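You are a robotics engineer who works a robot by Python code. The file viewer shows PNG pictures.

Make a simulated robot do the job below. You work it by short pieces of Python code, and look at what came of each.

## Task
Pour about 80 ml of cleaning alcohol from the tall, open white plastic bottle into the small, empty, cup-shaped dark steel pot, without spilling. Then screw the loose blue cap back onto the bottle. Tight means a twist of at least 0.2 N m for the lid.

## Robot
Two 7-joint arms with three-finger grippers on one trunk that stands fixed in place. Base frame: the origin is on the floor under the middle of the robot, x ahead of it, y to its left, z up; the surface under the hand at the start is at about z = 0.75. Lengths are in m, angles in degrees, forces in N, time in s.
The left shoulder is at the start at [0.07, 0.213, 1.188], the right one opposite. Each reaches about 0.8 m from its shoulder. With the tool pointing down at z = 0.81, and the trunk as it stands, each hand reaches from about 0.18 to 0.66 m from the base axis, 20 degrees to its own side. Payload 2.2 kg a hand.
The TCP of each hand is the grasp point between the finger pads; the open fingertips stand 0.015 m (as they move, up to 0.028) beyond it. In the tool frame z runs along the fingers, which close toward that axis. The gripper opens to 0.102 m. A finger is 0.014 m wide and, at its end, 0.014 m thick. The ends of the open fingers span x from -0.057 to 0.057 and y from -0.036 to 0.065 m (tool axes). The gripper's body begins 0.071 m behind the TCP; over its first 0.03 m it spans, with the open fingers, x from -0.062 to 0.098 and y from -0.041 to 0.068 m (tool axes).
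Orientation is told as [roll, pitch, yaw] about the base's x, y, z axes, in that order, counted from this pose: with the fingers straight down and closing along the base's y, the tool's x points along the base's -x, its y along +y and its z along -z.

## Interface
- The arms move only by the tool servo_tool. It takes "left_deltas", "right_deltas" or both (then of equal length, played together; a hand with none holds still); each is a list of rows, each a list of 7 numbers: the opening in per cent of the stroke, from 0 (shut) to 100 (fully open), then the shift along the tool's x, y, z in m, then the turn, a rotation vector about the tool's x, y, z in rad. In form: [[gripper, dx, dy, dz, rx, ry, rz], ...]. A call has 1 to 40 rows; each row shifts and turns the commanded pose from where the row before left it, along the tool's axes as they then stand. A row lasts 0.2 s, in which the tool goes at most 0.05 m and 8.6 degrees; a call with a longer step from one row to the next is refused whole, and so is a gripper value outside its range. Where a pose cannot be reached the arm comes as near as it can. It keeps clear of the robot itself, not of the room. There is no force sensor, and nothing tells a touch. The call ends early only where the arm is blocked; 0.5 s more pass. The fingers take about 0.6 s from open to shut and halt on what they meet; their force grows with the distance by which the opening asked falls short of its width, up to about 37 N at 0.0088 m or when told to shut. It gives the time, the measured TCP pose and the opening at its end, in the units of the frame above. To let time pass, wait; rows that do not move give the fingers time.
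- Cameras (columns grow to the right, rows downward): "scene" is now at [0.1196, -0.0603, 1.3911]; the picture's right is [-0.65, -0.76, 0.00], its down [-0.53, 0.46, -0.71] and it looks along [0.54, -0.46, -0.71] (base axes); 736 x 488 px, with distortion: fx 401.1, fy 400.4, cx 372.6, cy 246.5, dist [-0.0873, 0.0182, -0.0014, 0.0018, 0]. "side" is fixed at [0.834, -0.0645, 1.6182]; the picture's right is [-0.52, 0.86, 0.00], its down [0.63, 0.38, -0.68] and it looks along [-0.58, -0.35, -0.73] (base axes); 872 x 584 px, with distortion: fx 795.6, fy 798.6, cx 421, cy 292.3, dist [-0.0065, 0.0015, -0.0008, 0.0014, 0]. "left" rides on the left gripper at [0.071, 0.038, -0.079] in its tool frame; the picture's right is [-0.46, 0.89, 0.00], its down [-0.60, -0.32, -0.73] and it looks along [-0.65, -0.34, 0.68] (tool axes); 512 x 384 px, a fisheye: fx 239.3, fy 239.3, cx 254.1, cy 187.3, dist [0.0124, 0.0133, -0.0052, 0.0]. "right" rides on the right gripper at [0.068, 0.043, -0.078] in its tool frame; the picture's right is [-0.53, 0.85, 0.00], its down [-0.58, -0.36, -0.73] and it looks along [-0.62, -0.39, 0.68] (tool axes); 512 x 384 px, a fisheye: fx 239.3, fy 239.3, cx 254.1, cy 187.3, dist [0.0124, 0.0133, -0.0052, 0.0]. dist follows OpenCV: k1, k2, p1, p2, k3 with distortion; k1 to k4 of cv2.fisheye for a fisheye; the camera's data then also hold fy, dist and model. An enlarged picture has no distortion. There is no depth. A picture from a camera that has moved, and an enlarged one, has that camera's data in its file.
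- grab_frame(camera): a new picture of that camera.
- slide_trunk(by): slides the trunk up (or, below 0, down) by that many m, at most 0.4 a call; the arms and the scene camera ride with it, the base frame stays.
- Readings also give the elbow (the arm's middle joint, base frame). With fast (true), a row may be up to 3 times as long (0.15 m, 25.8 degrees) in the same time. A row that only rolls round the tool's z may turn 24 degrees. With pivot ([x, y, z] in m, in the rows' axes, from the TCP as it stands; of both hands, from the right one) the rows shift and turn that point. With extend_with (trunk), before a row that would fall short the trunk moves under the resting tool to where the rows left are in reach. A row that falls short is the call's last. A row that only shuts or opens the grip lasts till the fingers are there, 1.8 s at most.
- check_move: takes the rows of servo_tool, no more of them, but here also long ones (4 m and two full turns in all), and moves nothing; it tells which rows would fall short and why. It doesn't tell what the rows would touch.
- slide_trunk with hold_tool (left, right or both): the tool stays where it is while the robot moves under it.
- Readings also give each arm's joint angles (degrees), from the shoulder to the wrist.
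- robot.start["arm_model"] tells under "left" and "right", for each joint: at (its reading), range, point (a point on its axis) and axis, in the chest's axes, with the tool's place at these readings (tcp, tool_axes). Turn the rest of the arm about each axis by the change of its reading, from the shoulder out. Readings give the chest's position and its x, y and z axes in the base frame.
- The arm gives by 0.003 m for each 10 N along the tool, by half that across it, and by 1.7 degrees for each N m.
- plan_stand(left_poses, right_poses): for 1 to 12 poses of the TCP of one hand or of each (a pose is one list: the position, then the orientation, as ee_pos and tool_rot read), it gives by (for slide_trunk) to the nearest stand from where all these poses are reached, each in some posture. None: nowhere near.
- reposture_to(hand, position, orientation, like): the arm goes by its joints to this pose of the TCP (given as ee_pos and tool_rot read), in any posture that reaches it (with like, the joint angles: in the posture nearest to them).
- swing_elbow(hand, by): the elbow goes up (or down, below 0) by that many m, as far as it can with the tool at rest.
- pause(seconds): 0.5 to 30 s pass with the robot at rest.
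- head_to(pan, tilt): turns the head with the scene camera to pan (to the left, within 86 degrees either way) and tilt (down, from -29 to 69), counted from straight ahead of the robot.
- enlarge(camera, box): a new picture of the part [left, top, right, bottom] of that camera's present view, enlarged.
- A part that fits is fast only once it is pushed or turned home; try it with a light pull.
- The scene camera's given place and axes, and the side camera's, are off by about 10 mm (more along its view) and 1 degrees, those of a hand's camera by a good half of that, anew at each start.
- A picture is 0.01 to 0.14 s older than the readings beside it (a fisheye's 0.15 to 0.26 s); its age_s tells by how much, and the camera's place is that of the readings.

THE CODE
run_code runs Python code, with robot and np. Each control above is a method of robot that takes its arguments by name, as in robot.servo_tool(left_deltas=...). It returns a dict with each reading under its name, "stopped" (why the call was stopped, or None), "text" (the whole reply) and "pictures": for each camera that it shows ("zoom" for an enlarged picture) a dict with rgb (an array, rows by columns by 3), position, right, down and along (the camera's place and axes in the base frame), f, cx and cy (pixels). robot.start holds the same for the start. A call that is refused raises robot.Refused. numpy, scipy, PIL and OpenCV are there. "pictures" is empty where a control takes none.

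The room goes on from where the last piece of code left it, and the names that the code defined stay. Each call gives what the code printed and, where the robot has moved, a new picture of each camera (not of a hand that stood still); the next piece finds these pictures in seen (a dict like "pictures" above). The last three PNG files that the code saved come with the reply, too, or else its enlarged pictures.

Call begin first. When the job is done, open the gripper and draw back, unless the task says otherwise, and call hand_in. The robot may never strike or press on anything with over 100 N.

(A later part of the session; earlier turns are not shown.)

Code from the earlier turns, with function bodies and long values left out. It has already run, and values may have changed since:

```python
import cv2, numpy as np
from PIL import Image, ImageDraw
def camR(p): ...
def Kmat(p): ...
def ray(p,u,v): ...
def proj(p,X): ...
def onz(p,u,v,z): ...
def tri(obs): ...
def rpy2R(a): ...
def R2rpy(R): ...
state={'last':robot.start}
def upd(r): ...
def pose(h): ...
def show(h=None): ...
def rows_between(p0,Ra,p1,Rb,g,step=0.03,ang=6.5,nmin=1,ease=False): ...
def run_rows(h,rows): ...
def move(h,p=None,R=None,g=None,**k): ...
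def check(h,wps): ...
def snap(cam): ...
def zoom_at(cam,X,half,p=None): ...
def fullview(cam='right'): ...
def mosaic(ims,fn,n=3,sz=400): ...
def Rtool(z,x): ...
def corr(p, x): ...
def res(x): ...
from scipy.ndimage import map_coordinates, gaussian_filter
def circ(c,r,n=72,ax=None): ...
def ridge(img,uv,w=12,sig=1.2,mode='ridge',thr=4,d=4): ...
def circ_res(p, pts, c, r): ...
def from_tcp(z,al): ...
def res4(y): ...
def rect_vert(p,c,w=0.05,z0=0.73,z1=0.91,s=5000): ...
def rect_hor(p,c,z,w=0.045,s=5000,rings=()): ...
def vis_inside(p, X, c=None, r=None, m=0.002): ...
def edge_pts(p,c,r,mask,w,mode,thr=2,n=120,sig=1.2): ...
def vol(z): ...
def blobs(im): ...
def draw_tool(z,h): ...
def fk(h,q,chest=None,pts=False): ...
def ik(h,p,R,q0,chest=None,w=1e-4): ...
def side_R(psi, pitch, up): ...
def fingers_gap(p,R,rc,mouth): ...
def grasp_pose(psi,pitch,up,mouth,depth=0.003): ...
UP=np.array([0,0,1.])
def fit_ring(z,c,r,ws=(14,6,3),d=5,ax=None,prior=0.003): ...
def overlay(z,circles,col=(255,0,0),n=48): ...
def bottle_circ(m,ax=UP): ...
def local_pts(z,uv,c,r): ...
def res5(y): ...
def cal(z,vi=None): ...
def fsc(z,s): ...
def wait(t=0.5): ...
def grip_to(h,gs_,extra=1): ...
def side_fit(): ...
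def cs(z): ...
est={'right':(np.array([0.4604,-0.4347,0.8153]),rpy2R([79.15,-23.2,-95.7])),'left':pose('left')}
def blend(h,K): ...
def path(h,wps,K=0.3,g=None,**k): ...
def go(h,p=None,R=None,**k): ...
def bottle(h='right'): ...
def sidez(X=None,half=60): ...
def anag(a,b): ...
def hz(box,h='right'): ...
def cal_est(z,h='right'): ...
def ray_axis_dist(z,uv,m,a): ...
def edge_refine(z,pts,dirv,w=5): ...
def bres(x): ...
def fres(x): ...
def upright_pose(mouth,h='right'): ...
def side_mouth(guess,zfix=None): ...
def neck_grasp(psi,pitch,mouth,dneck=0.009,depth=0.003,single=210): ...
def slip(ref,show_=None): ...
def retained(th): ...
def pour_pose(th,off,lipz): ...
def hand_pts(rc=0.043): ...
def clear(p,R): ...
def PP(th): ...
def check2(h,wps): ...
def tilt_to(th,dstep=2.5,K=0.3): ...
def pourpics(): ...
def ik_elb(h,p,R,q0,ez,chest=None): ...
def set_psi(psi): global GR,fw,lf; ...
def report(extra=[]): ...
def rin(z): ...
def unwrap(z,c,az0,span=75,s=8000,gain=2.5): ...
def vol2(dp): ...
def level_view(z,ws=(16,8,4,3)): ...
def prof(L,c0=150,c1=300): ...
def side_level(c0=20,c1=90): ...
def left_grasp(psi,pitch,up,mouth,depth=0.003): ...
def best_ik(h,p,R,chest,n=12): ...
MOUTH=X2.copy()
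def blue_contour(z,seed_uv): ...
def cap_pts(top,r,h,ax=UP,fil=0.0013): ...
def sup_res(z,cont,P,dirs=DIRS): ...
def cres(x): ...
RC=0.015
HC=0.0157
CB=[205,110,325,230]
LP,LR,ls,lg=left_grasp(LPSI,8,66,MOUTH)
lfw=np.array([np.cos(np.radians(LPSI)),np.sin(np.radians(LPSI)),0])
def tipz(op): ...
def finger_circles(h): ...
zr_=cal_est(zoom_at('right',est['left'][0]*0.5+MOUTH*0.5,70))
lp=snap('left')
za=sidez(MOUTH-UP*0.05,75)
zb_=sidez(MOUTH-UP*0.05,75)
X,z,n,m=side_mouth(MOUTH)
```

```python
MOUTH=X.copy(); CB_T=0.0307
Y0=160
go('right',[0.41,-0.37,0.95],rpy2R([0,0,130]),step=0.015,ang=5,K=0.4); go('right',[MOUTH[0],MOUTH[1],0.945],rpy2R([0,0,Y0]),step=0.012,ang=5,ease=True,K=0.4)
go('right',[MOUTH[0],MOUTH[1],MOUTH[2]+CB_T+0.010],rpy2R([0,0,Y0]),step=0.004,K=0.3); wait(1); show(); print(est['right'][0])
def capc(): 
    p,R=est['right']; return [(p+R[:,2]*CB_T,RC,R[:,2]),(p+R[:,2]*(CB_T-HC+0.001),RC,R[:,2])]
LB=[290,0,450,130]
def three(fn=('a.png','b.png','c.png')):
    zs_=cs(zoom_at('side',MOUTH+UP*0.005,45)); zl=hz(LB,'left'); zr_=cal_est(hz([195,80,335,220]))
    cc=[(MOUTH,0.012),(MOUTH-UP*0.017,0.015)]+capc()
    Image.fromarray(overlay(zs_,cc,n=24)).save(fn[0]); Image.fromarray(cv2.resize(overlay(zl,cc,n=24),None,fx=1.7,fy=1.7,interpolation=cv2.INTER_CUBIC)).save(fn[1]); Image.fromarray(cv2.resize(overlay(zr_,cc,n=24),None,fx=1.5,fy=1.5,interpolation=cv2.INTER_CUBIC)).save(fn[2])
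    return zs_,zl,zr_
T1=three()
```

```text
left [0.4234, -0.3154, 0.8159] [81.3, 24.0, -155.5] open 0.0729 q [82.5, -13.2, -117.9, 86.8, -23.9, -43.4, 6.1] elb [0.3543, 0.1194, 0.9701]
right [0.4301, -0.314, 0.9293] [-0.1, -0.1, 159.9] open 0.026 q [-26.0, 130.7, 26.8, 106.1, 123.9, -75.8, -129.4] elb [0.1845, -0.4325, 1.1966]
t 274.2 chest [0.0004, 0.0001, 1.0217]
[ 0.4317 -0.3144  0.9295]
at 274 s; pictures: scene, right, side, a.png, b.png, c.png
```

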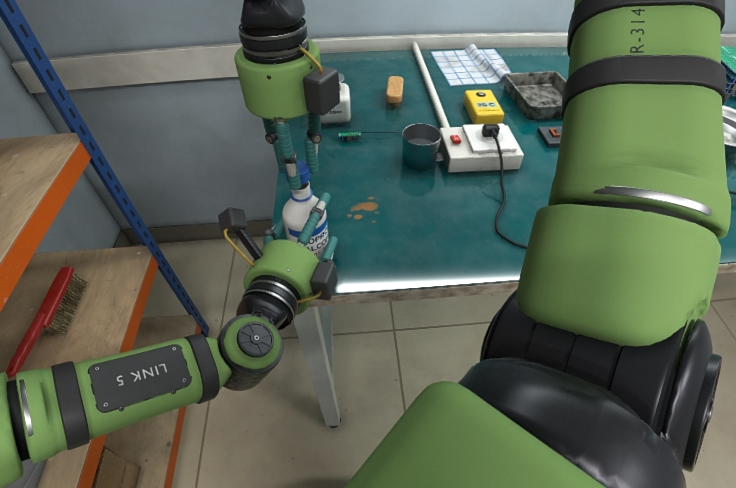

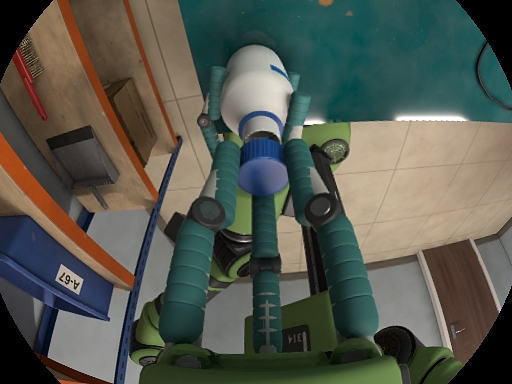

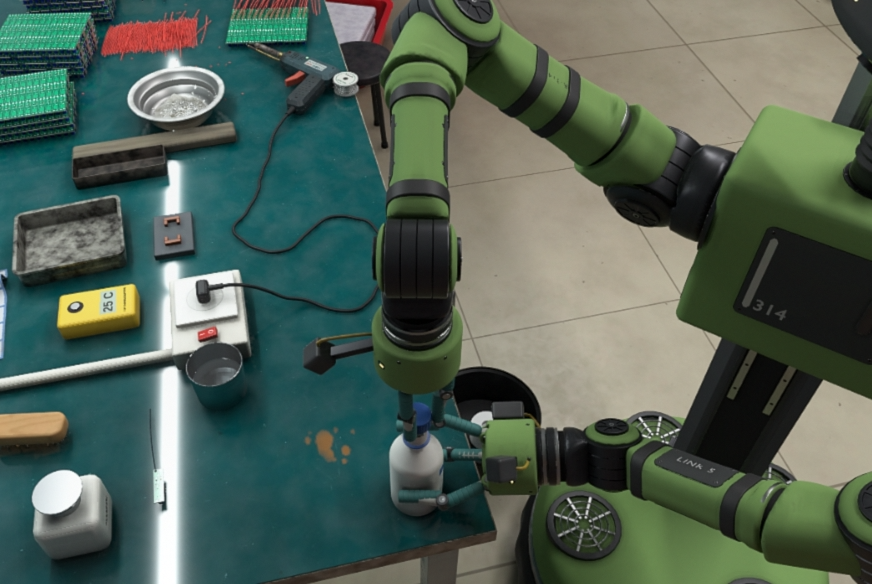

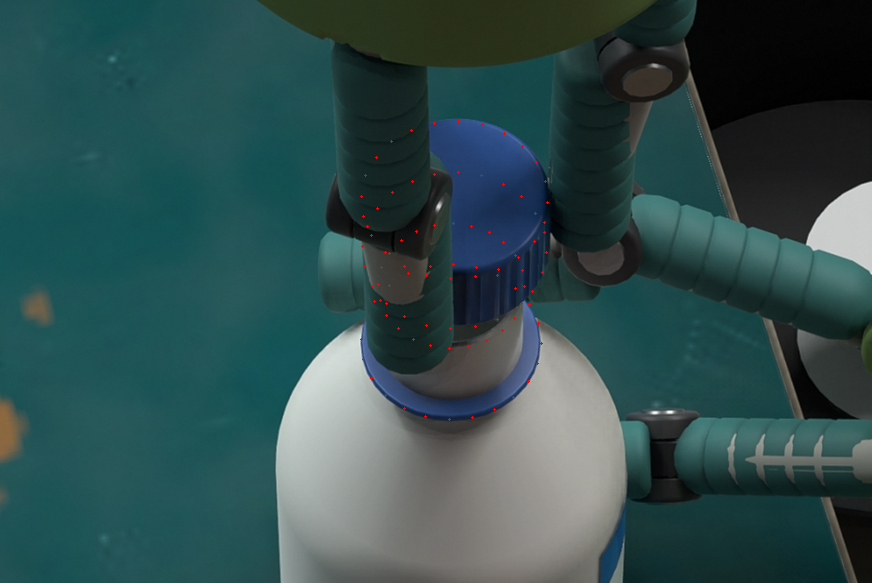

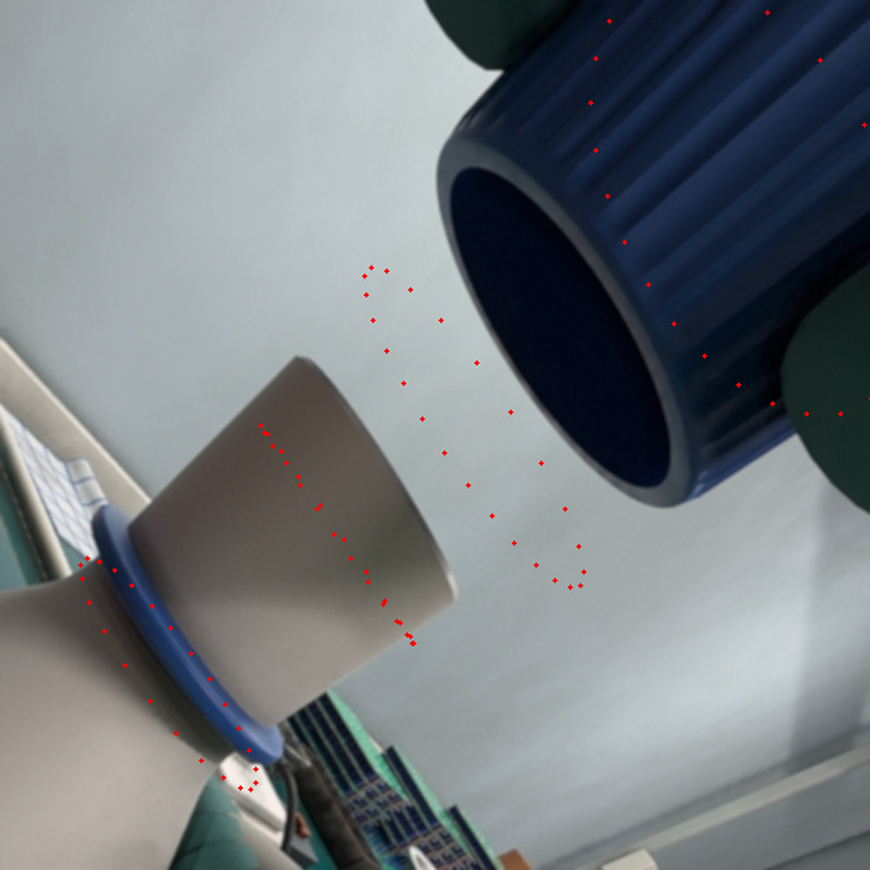

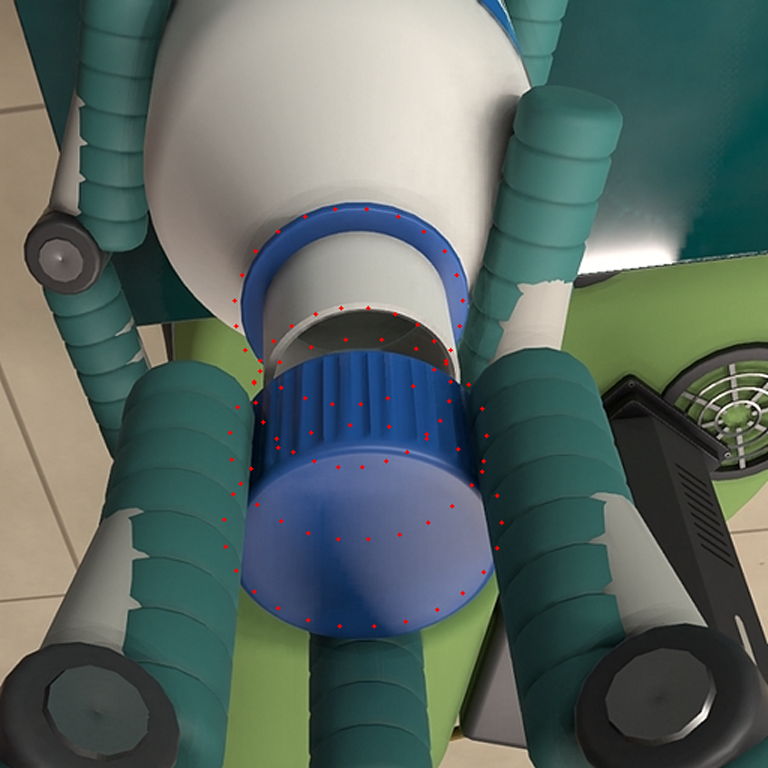

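```python
def edge_n(z,pts,nrm,w=4): return edge_refine(z,pts,np.array(nrm,float)/np.linalg.norm(nrm),w=w)
zs_,zl,zr_=T1
def azim(z,uv): return np.array([np.degrees(np.arctan2(*ray(z,u,v)[1][1::-1])) for u,v in uv])
nA=edge_n(zl,np.array([(160,492),(220,432),(280,372)])/1.7,(1,1)); nB=edge_n(zl,np.array([(310,701),(370,660),(435,616)])/1.7,(0.55,0.83))
cA=edge_n(zl,np.array([(465,118),(480,100),(495,82)])/1.7,(0.75,0.65)); cB=edge_n(zl,np.array([(720,485),(750,466),(780,447)])/1.7,(0.55,0.83))
for n_,a,b,r_ in (('neck',nA,nB,0.012),('cap',cA,cB,0.015)):
    A=azim(zl,a);B=azim(zl,b); d=r_/np.sin(np.radians(abs(A-B).mean()/2)); print(n_,A,B,(A+B)/2,d)
# heights: far and near edge of cap bottom, mouth edge
def elev(z,uv): return np.array([np.degrees(np.arcsin(ray(z,u,v)[1][2])) for u,v in uv])
print('mouth',elev(zl,edge_n(zl,np.array([(392,460),(410,492)])/1.7,(0.85,-0.5))),'cap far',elev(zl,edge_n(zl,np.array([(510,368),(530,395)])/1.7,(0.83,-0.55))),'ring top',elev(zl,np.array([(190,640)])/1.7))
print(zl['position'],zl['position']-MOUTH)
```

```text
neck [-82.5096 -82.5855 -82.6718] [-99.6295 -99.4008 -99.5312] [-91.0695 -90.9931 -91.1015] 0.08151145882177221
cap [-80.5746 -80.5894 -80.5887] [-102.2713 -102.2746 -102.2778] [-91.4229 -91.432  -91.4332] 0.07972118865968318
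mouth [4.3554 4.2962] cap far [9.9082 9.9397] ring top [-8.6635]
[ 0.4355 -0.2303  0.8877] [ 0.0032  0.0843 -0.0011]
at 274 s; pictures: none, as the robot has not moved
```

```python
LCAM=dict(zl); AXL=zl['position']+0.0815*np.array([np.cos(np.radians(-91.06)),np.sin(np.radians(-91.06)),0]); AXL[2]=zl['position'][2]+0.00526
def lview():
    z=hz(LB,'left'); q=dict(LCAM); q['rgb']=z['rgb']; return q     # keep the first camera pose: the bottle is fixed to this hand
def lunwrap(q,r=0.015,s=12000):
    hh=np.arange(0.016,-0.022,-1/s); az=np.radians(88.94+np.linspace(-70,70,420)); A,Z=np.meshgrid(az,hh)
    X=np.c_[(AXL[0]+r*np.cos(A)).ravel(),(AXL[1]+r*np.sin(A)).ravel(),(AXL[2]+Z).ravel()]
    uv=proj(q,X).reshape(*A.shape,2).astype(np.float32); return cv2.remap(q['rgb'],uv[...,0],uv[...,1],cv2.INTER_CUBIC),hh
def cap_edge(q):
    im,hh=lunwrap(q); a=gaussian_filter(im.astype(float),(1,3,0)); b=(a[...,2]-a[...,0])/(a.sum(2)+15); out=[]
    for c in (130,170,210,250,290):
        blue=b[:,c]>0.10; i=np.where(blue&(hh>-0.0148))[0]
        out.append(round(hh[i.max()]*1000,1) if len(i) else None)
    return out
def lshow(q):
    im,hh=lunwrap(q); im=np.clip(255*(im/255.)**0.7,0,255).astype(np.uint8)
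    for k in range(-20,16,5):
        r_=int((0.016-k/1000)*12000); cv2.line(im,(0,r_),(14,r_),(255,255,0),1); cv2.putText(im,str(k),(16,r_+4),0,0.4,(255,255,0),1)
    return im
p,R=est['right']; AX=p[:2]+[0.0005,-0.0007]; ZM=p[2]-0.0115    # TCP height at which the cap's edge is level with the mouth
RY=lambda yaw: rpy2R([0,0,yaw])
ims=[]
for dz in (0.002,-0.002,-0.005):
    go('right',[AX[0],AX[1],ZM+dz],RY(Y0),step=0.002,K=0); wait(); q=lview(); ims.append(lshow(q)); print(dz,cap_edge(q),state['last']['right_ee_pos'])
    if dz==0.002: Image.fromarray(q['rgb']).save('b.png')
Image.fromarray(np.hstack(ims)).save('a.png'); Image.fromarray(q['rgb']).save('c.png')
```

```text
0.002 [np.float64(-0.3), np.float64(-0.3), np.float64(-0.3), np.float64(-0.4), np.float64(-0.5)] [0.4313, -0.3142, 0.9198]
-0.002 [np.float64(-2.5), np.float64(-2.5), np.float64(-2.5), np.float64(-2.5), np.float64(-2.5)] [0.4322, -0.316, 0.9171]
-0.005 [np.float64(-5.9), np.float64(-5.8), np.float64(-5.9), np.float64(-5.8), np.float64(-5.9)] [0.4316, -0.3161, 0.9141]
at 279 s; pictures: scene, right, side, b.png, a.png, c.png
```

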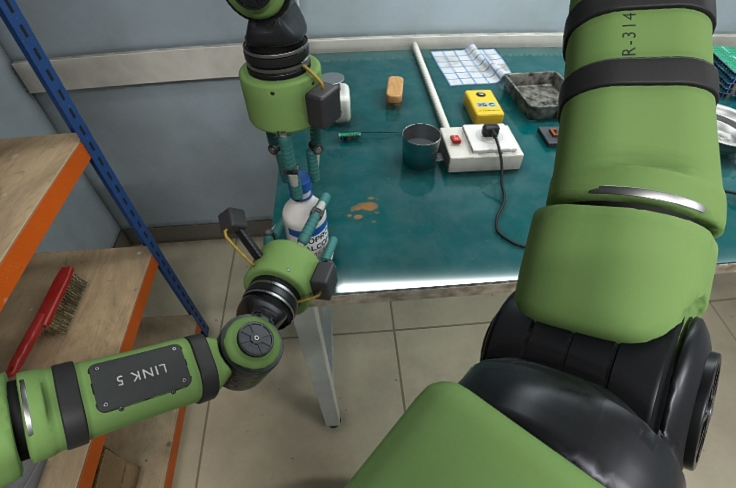

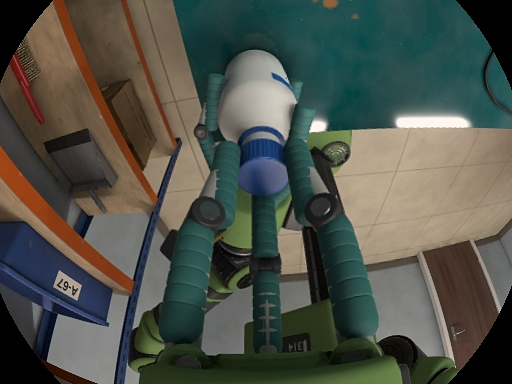

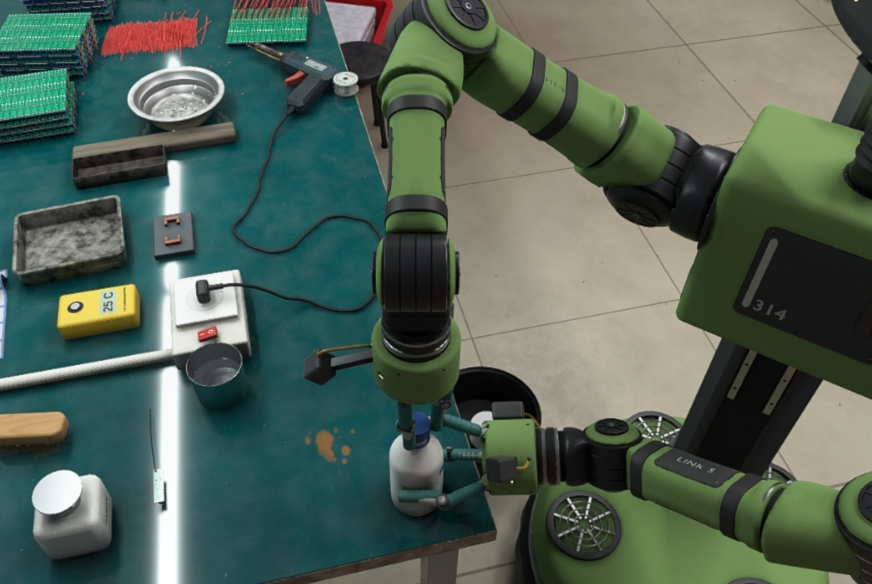

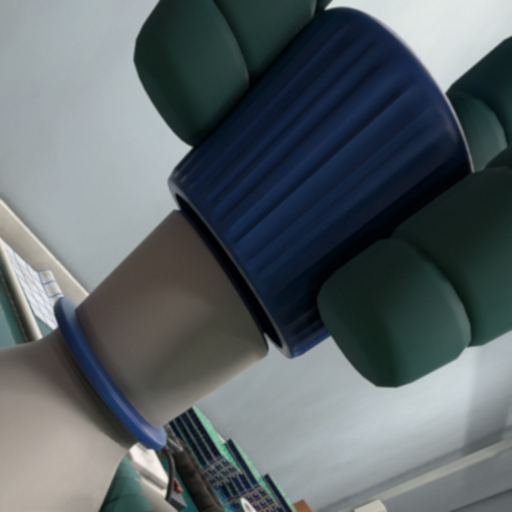

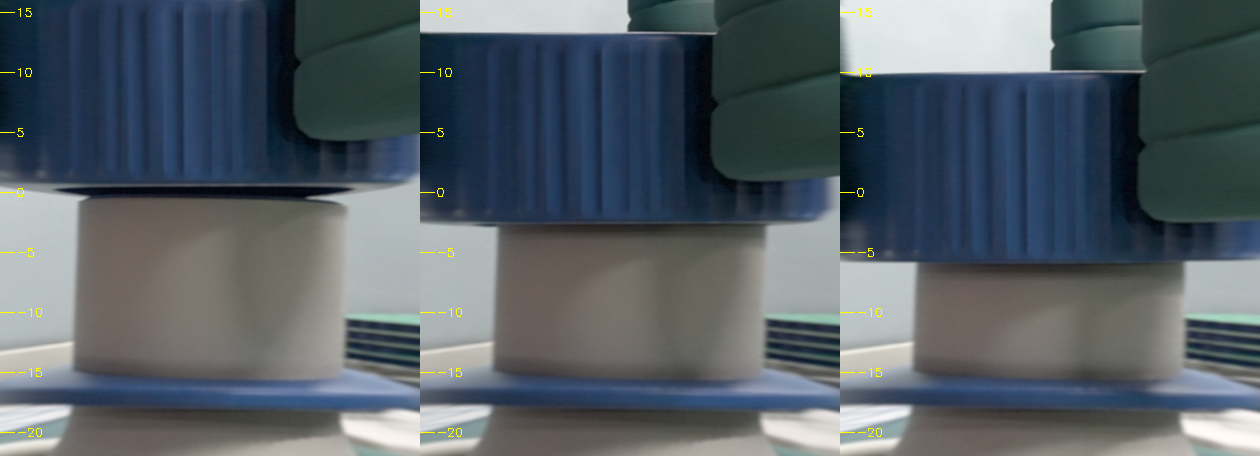

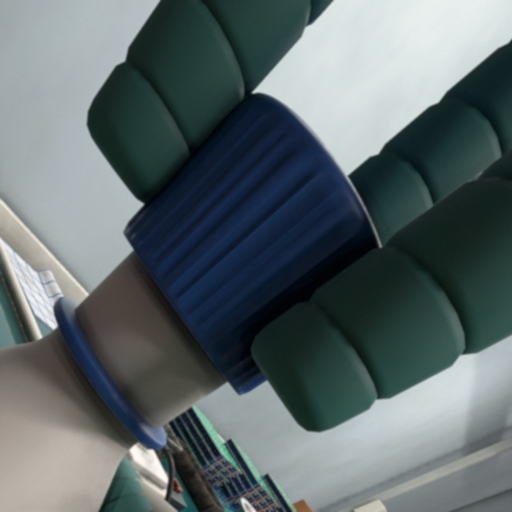

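```python
ims=[]; prev=-5.9; DZ=-0.005
for k in range(6):
    DZ-=0.0015
    go('right',[AX[0],AX[1],ZM+DZ],RY(Y0),step=0.001,K=0); wait(); q=lview(); ims.append(lshow(q)); e=np.median([v for v in cap_edge(q) if v is not None]); print(round(DZ,4),e,state['last']['right_ee_pos'],state['last']['left_ee_pos'])
    if e-DZ*1000>0.4: break
mosaic(ims,'a.png',n=3,sz=420)
```

```text
-0.0065 -7.8 [0.4319, -0.3142, 0.9126] [0.4233, -0.3154, 0.8159]
-0.008 -10.0 [0.4324, -0.3144, 0.9096] [0.4232, -0.3152, 0.8158]
-0.0095 -10.0 [0.4329, -0.3142, 0.9095] [0.4234, -0.3152, 0.8158]
-0.011 -10.1 [0.4329, -0.314, 0.9095] [0.4234, -0.3151, 0.8157]
at 284 s; pictures: scene, right, side, a.png
```

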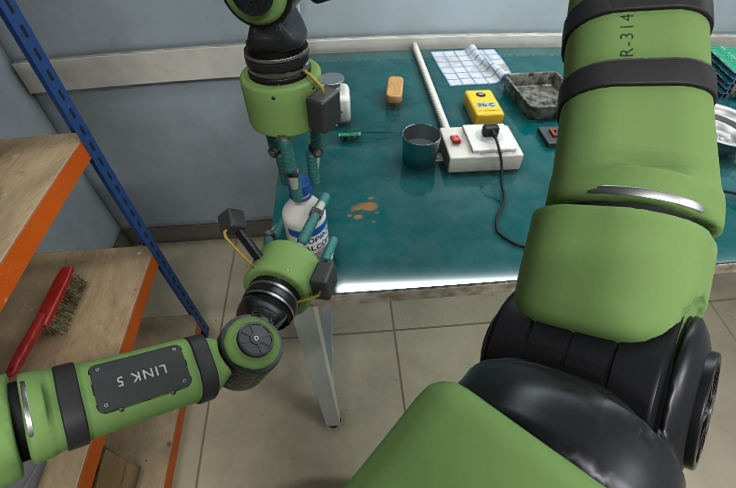

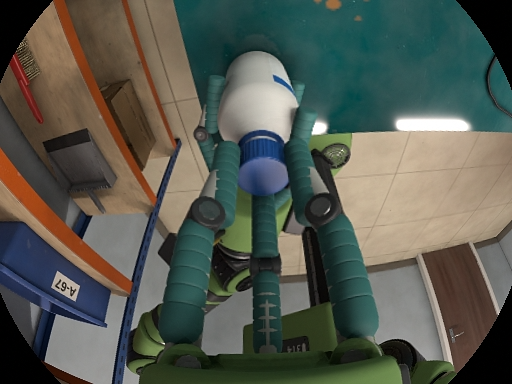

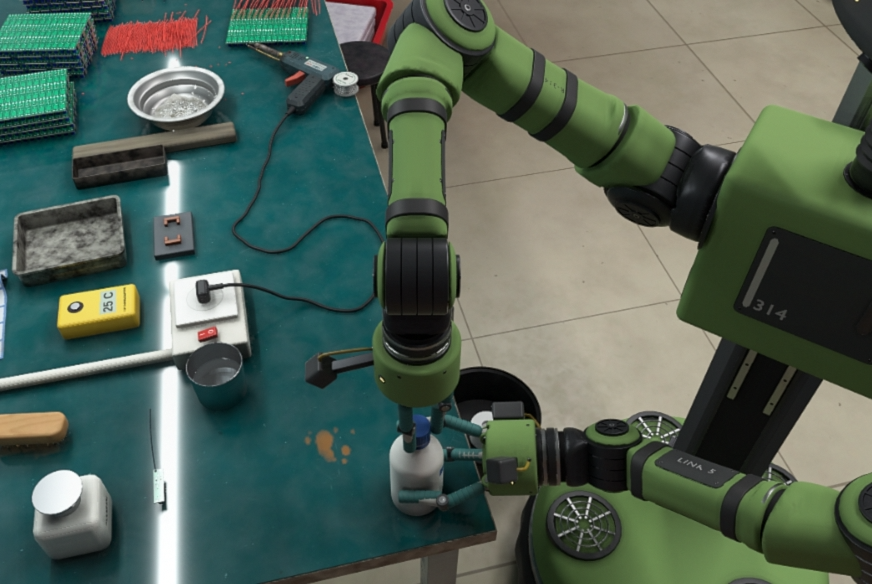

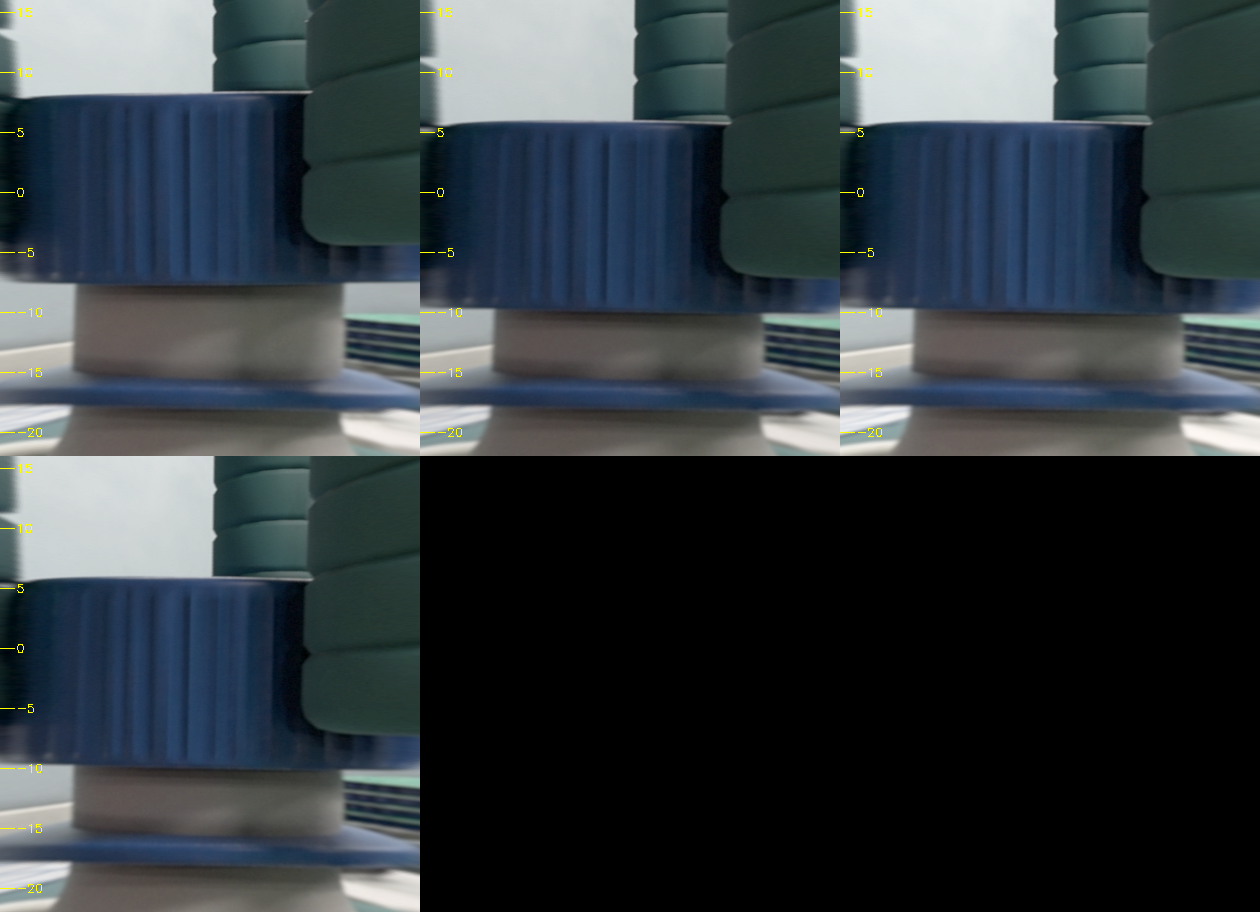

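```python
BGB=[395,80,505,190]; LABB=[190,165,310,265]
def gray(z): return cv2.cvtColor(z['rgb'],cv2.COLOR_RGB2GRAY).astype(np.float32)
def tshift(a,b,roi,m=60):
    x0,y0,x1,y1=roi; T=a[y0:y1,x0:x1]; X0,Y0_=max(0,x0-m),max(0,y0-m); S=b[Y0_:y1+m,X0:x1+m]
    r=cv2.matchTemplate(S,T,cv2.TM_CCOEFF_NORMED); _,mx,_,(i,j)=cv2.minMaxLoc(r)
    def sub(l,c,r_): d=l-2*c+r_; return 0 if d==0 else 0.5*(l-r_)/d
    dx=sub(r[j,i-1],r[j,i],r[j,i+1]) if 0<i<r.shape[1]-1 else 0; dy=sub(r[j-1,i],r[j,i],r[j+1,i]) if 0<j<r.shape[0]-1 else 0
    return np.array([X0+i+dx-x0,Y0_+j+dy-y0]),mx
bg0=hz([150,0,290,70],'left'); lab0=hz(LABB,'left'); rc0=hz(CB)
print(bg0['rgb'].shape,lab0['rgb'].shape)
mosaic([bg0['rgb'],lab0['rgb'],rc0['rgb']],'b.png',sz=512)
yaw={'v':Y0}; LOG=[]
def status():
    q=lview(); e=[v for v in cap_edge(q) if v is not None]; e=np.median(e) if e else np.nan
    lab=hz(LABB,'left'); rc=hz(CB); bg=hz([150,0,290,70],'left')
    s1,m1=tshift(gray(lab0),gray(lab),(150,150,330,300)); s2,m2=tshift(gray(rc0),gray(rc),(185,145,300,200),m=12)
    L=state['last']; yr=L['right_tool_rot'][2]
    print('yaw cmd %.1f read %.1f lag %.2f q7 %.1f| edge %.1f cmdz %.1f | label'%(yaw['v'],yr,(yr-yaw['v']+180)%360-180,L['right_joint angles'][6],e,DZ*1000),s1.round(1),round(m1,2),'ribs',s2.round(1),round(m2,2),'| L',L['left_tool_rot'],L['left_ee_pos'],L['right_opening'])
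    LOG.append(dict(yaw=yaw['v'],q=q,lab=lab,rc=rc,bg=bg,e=e,L=L)); return e
def turn(d,dz=0,step=6):
    global DZ
    DZ+=dz; yaw['v']-=d; r=go('right',[AX[0],AX[1],ZM+DZ],RY(yaw['v']),ang=step,K=0); wait(); return r
status()
for k in range(3):
    turn(40,-0.0002); status()
mosaic([lshow(l['q']) for l in LOG],'a.png',n=4,sz=420)
```

```text
(512, 512, 3) (512, 512, 3)
yaw cmd 160.0 read 160.4 lag 0.40 q7 -128.8| edge -10.0 cmdz -11.0 | label [-0. -0.] 1.0 ribs [-0.   0.1] 0.99 | L [81.4, 23.5, -155.3] [0.4234, -0.3151, 0.8157] 0.0263
yaw cmd 120.0 read 120.6 lag 0.60 q7 -91.2| edge -10.4 cmdz -11.2 | label [-0.  0.] 1.0 ribs [0.  0.5] 0.81 | L [81.5, 23.6, -155.5] [0.4231, -0.3153, 0.8158] 0.0263
yaw cmd 80.0 read 80.4 lag 0.40 q7 -51.2| edge -11.0 cmdz -11.4 | label [-0.1  0. ] 1.0 ribs [-3.6 10.5] 0.16 | L [81.5, 23.5, -155.5] [0.4232, -0.3152, 0.8158] 0.0263
yaw cmd 40.0 read 40.3 lag 0.30 q7 -11.1| edge -11.4 cmdz -11.6 | label [-0.2  0.1] 1.0 ribs [-0.9  6.4] 0.21 | L [81.4, 23.5, -155.5] [0.4232, -0.3154, 0.8158] 0.0263
at 292 s; pictures: scene, right, side, b.png, a.png
```

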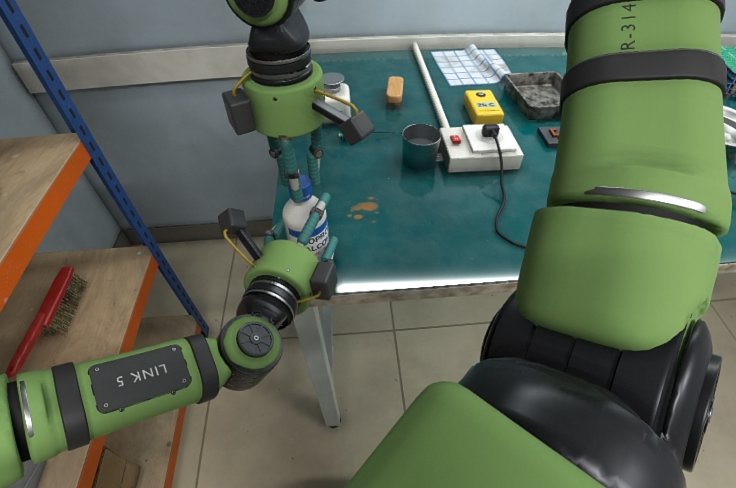

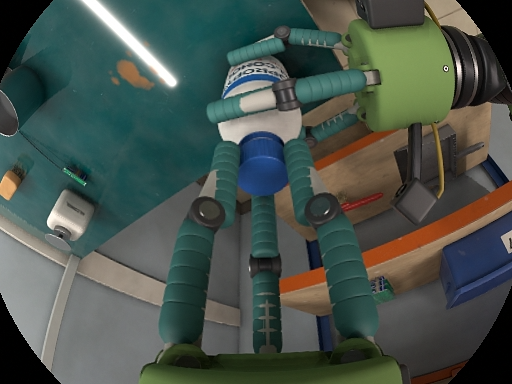

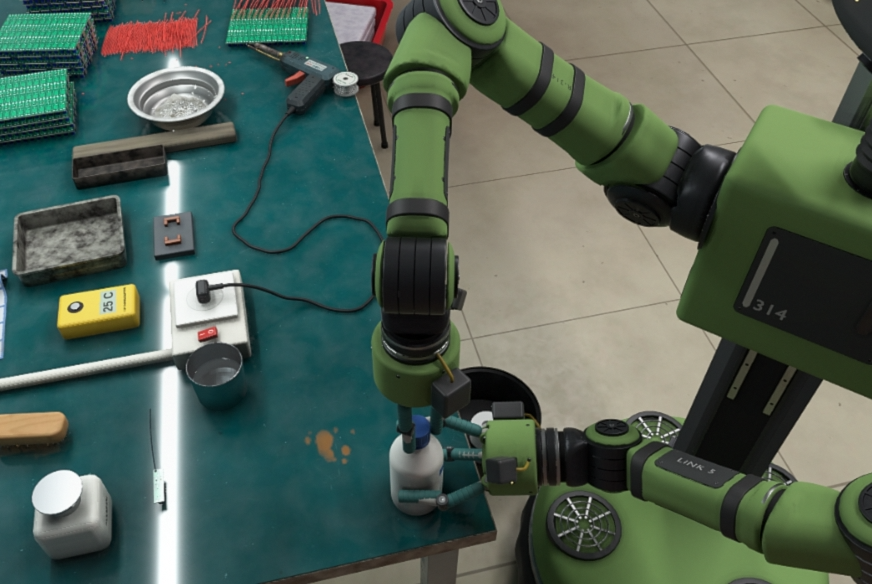

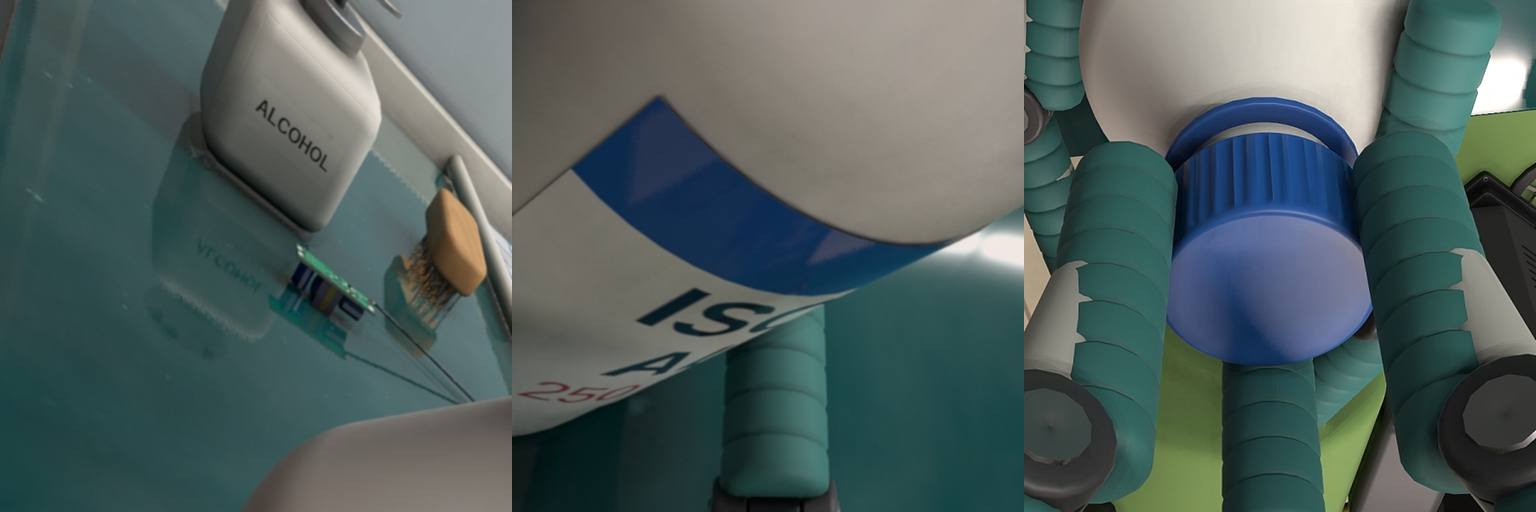

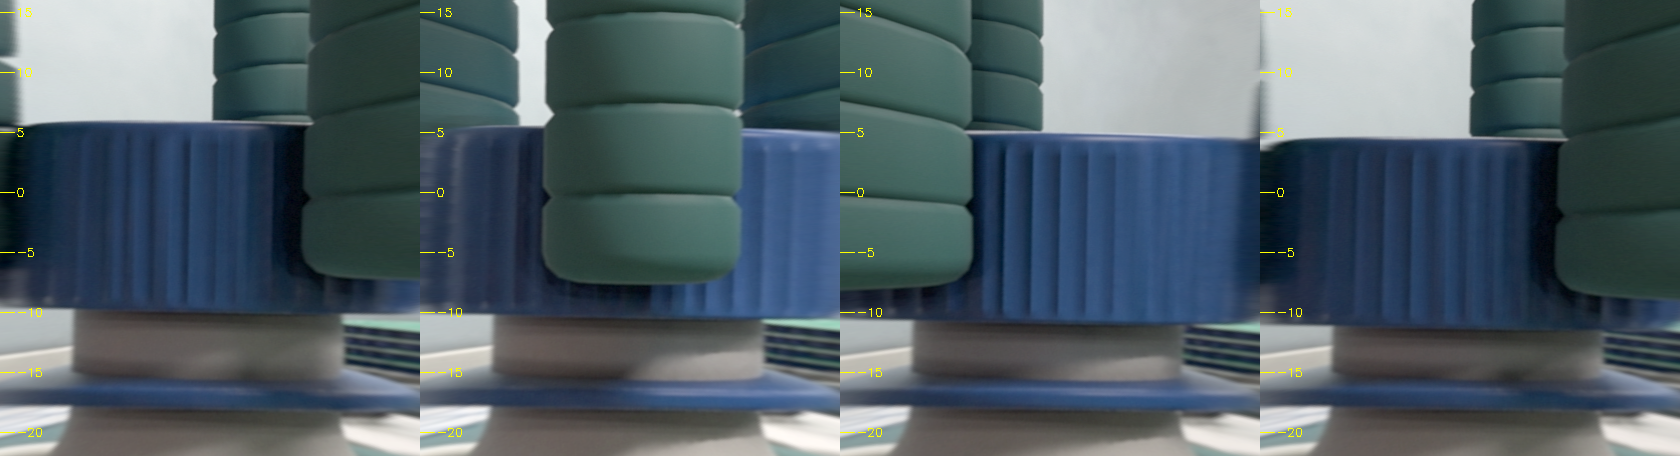

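```python
def bgrot(bg,ref=None):
    ref=bg0 if ref is None else ref
    s,m=tshift(gray(ref),gray(bg),(230,80,350,190),m=40); c=np.array([290,135.])
    return (azim(ref,[c+s])[0]-azim(ref,[c])[0]).round(3),(elev(ref,[c+s])[0]-elev(ref,[c])[0]).round(3),round(m,2)
print([bgrot(l['bg']) for l in LOG])
for k in range(4):
    turn(40,-0.00042); status(); print('   bg',bgrot(LOG[-1]['bg']))
    if abs(bgrot(LOG[-1]['bg'])[0])>0.35: break
mosaic([lshow(l['q']) for l in LOG[-4:]],'a.png',n=4,sz=420); mosaic([l['rc']['rgb'][100:400,100:400] for l in LOG],'b.png',n=4,sz=400)
```

```text
[(np.float64(0.0), np.float64(0.0), 1.0), (np.float64(0.2), np.float64(-0.063), 0.99), (np.float64(0.18), np.float64(-0.032), 1.0), (np.float64(0.198), np.float64(0.029), 0.99)]
yaw cmd 0.0 read 0.4 lag 0.40 q7 28.1| edge -11.8 cmdz -12.0 | label [-0.2  0.1] 1.0 ribs [-8.6 -4.1] 0.24 | L [81.3, 23.1, -155.5] [0.4234, -0.3154, 0.8157] 0.0263
   bg (np.float64(0.159), np.float64(0.167), 0.99)
yaw cmd -40.0 read -39.9 lag 0.10 q7 68.8| edge -12.3 cmdz -12.4 | label [-0.2  0.1] 1.0 ribs [-8.3 -2.5] 0.18 | L [81.4, 23.4, -155.5] [0.4229, -0.3154, 0.8158] 0.0263
   bg (np.float64(0.203), np.float64(0.01), 1.0)
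yaw cmd -80.0 read -79.9 lag 0.10 q7 108.5| edge -12.8 cmdz -12.9 | label [-0.3  0.1] 1.0 ribs [-7.7 -2.3] 0.23 | L [81.4, 23.2, -155.4] [0.4231, -0.3153, 0.8157] 0.0263
   bg (np.float64(0.182), np.float64(0.081), 1.0)
  off by [-0.001  -0.0005  0.0011] 2.0
yaw cmd -120.0 read -118.3 lag 1.70 q7 146.7| edge -13.0 cmdz -13.3 | label [-0.4  0.2] 1.0 ribs [-12  12] 0.3 | L [81.5, 23.6, -156.8] [0.4229, -0.3155, 0.8158] 0.026
   bg (np.float64(1.304), np.float64(-0.058), 0.98)
at 301 s; pictures: scene, right, side, a.png, b.png
```

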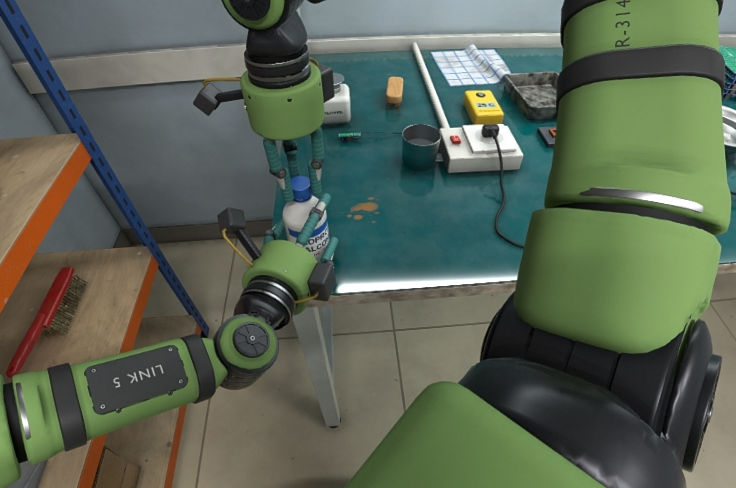

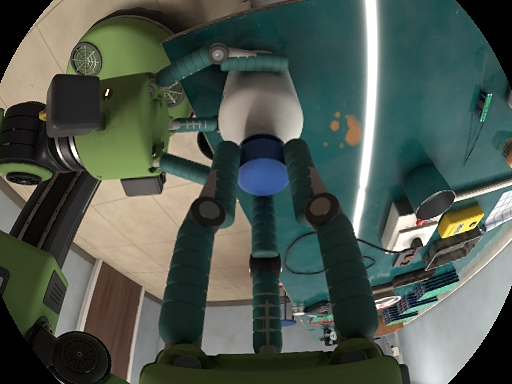

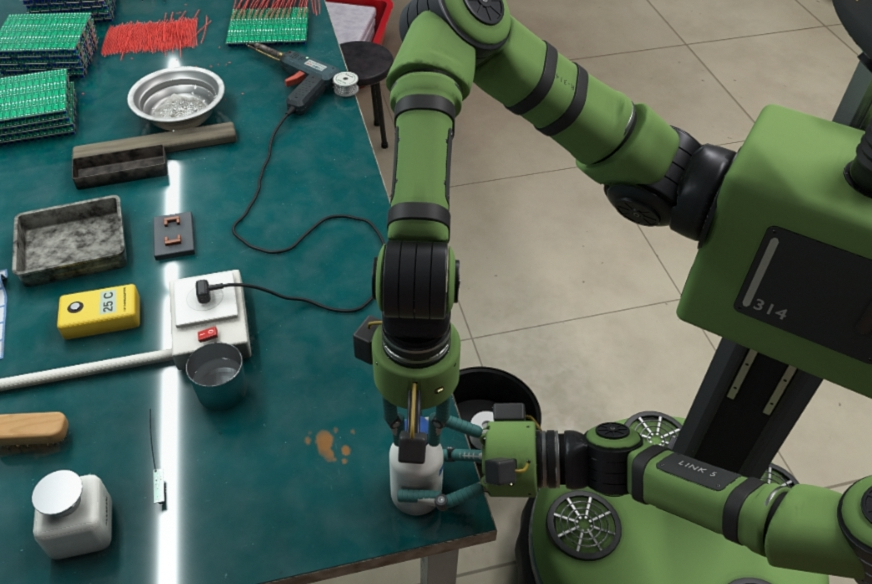

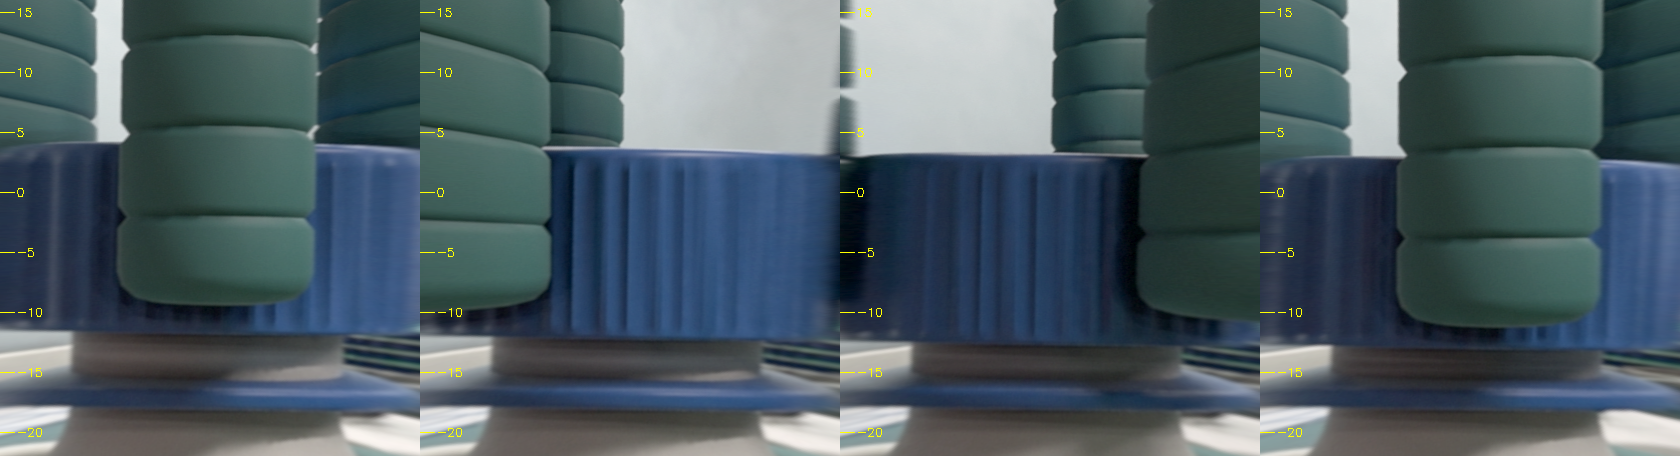

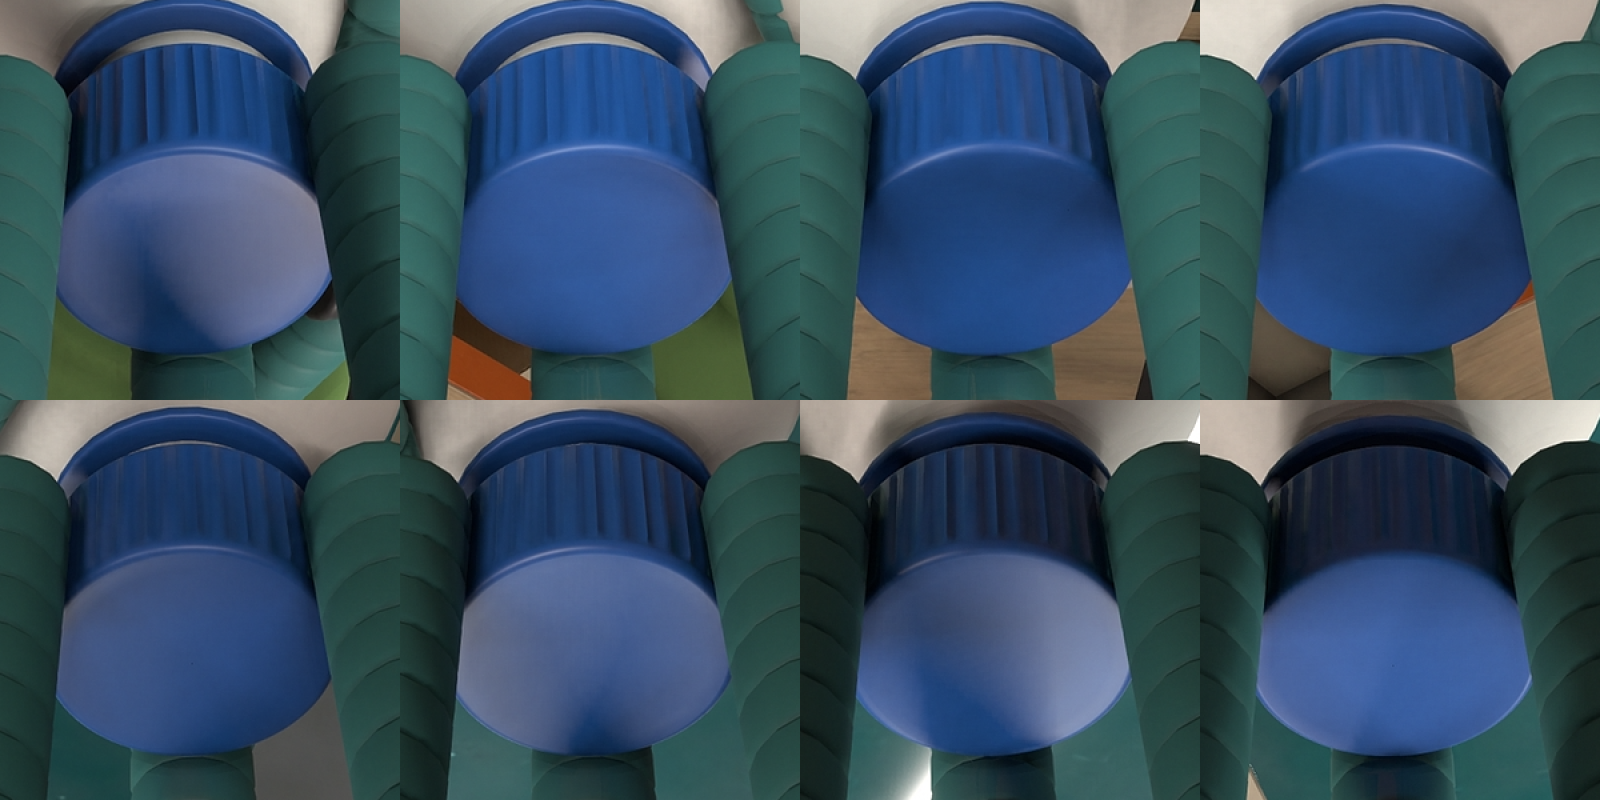

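```python
zsc=zoom_at('scene',MOUTH,40); Image.fromarray(zsc['rgb']).save('b.png')
grip_to('right',[25,29,36]); wait(); status(); print('   bg',bgrot(LOG[-1]['bg']))
DZ=-0.0112; turn(0); turn(-60); status(); print('   bg',bgrot(LOG[-1]['bg']))
grip_to('right',[31,27,21]); wait(); status(); bgr=LOG[-1]['bg']; print('   bg',bgrot(bgr))
for k in range(3):
    turn(0.8); status(); b=bgrot(LOG[-1]['bg'],bgr); print('   bg',b)
    if b[0]>0.6: break
mosaic([lshow(l['q']) for l in LOG[-4:]],'a.png',n=4,sz=420)
```

```text
yaw cmd -120.0 read -119.4 lag 0.60 q7 147.8| edge -14.8 cmdz -13.3 | label [-0.5  0.2] 1.0 ribs [  9. -12.] 0.2 | L [81.2, 23.9, -155.5] [0.4234, -0.3146, 0.8152] 0.0341
   bg (np.float64(0.18), np.float64(0.045), 1.0)
yaw cmd -60.0 read -59.7 lag 0.30 q7 92.6| edge -13.1 cmdz -11.2 | label [-0.6  0.1] 1.0 ribs [ 9.6 10. ] -0.02 | L [81.2, 24.0, -155.5] [0.4234, -0.3145, 0.8152] 0.0341
   bg (np.float64(0.162), np.float64(0.04), 1.0)
yaw cmd -60.0 read -59.6 lag 0.40 q7 92.7| edge -13.1 cmdz -11.2 | label [-0.4  0.2] 1.0 ribs [-12.   -0.7] -0.01 | L [81.3, 23.8, -155.6] [0.4238, -0.3144, 0.8152] 0.0259
   bg (np.float64(0.149), np.float64(0.168), 0.99)
yaw cmd -60.8 read -60.0 lag 0.80 q7 93.0| edge -13.1 cmdz -11.2 | label [-0.4  0.2] 1.0 ribs [-12.   -0.9] 0.0 | L [81.2, 23.7, -155.7] [0.4239, -0.3144, 0.8152] 0.0259
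   bg (np.float64(0.13), np.float64(-0.019), 1.0)
yaw cmd -61.6 read -60.5 lag 1.10 q7 93.5| edge -13.2 cmdz -11.2 | label [-0.4  0.2] 1.0 ribs [-12.   -0.8] 0.0 | L [81.1, 23.8, -156.2] [0.4225, -0.3155, 0.8148] 0.0259
   bg (np.float64(0.491), np.float64(-0.044), 1.0)
yaw cmd -62.4 read -61.2 lag 1.20 q7 94.3| edge -13.1 cmdz -11.2 | label [-0.5  0.2] 1.0 ribs [-12.   -1.2] 0.0 | L [81.4, 23.9, -156.2] [0.4225, -0.3153, 0.8148] 0.0259
   bg (np.float64(0.658), np.float64(-0.156), 0.99)
at 313 s; pictures: scene, right, side, b.png, a.png
```

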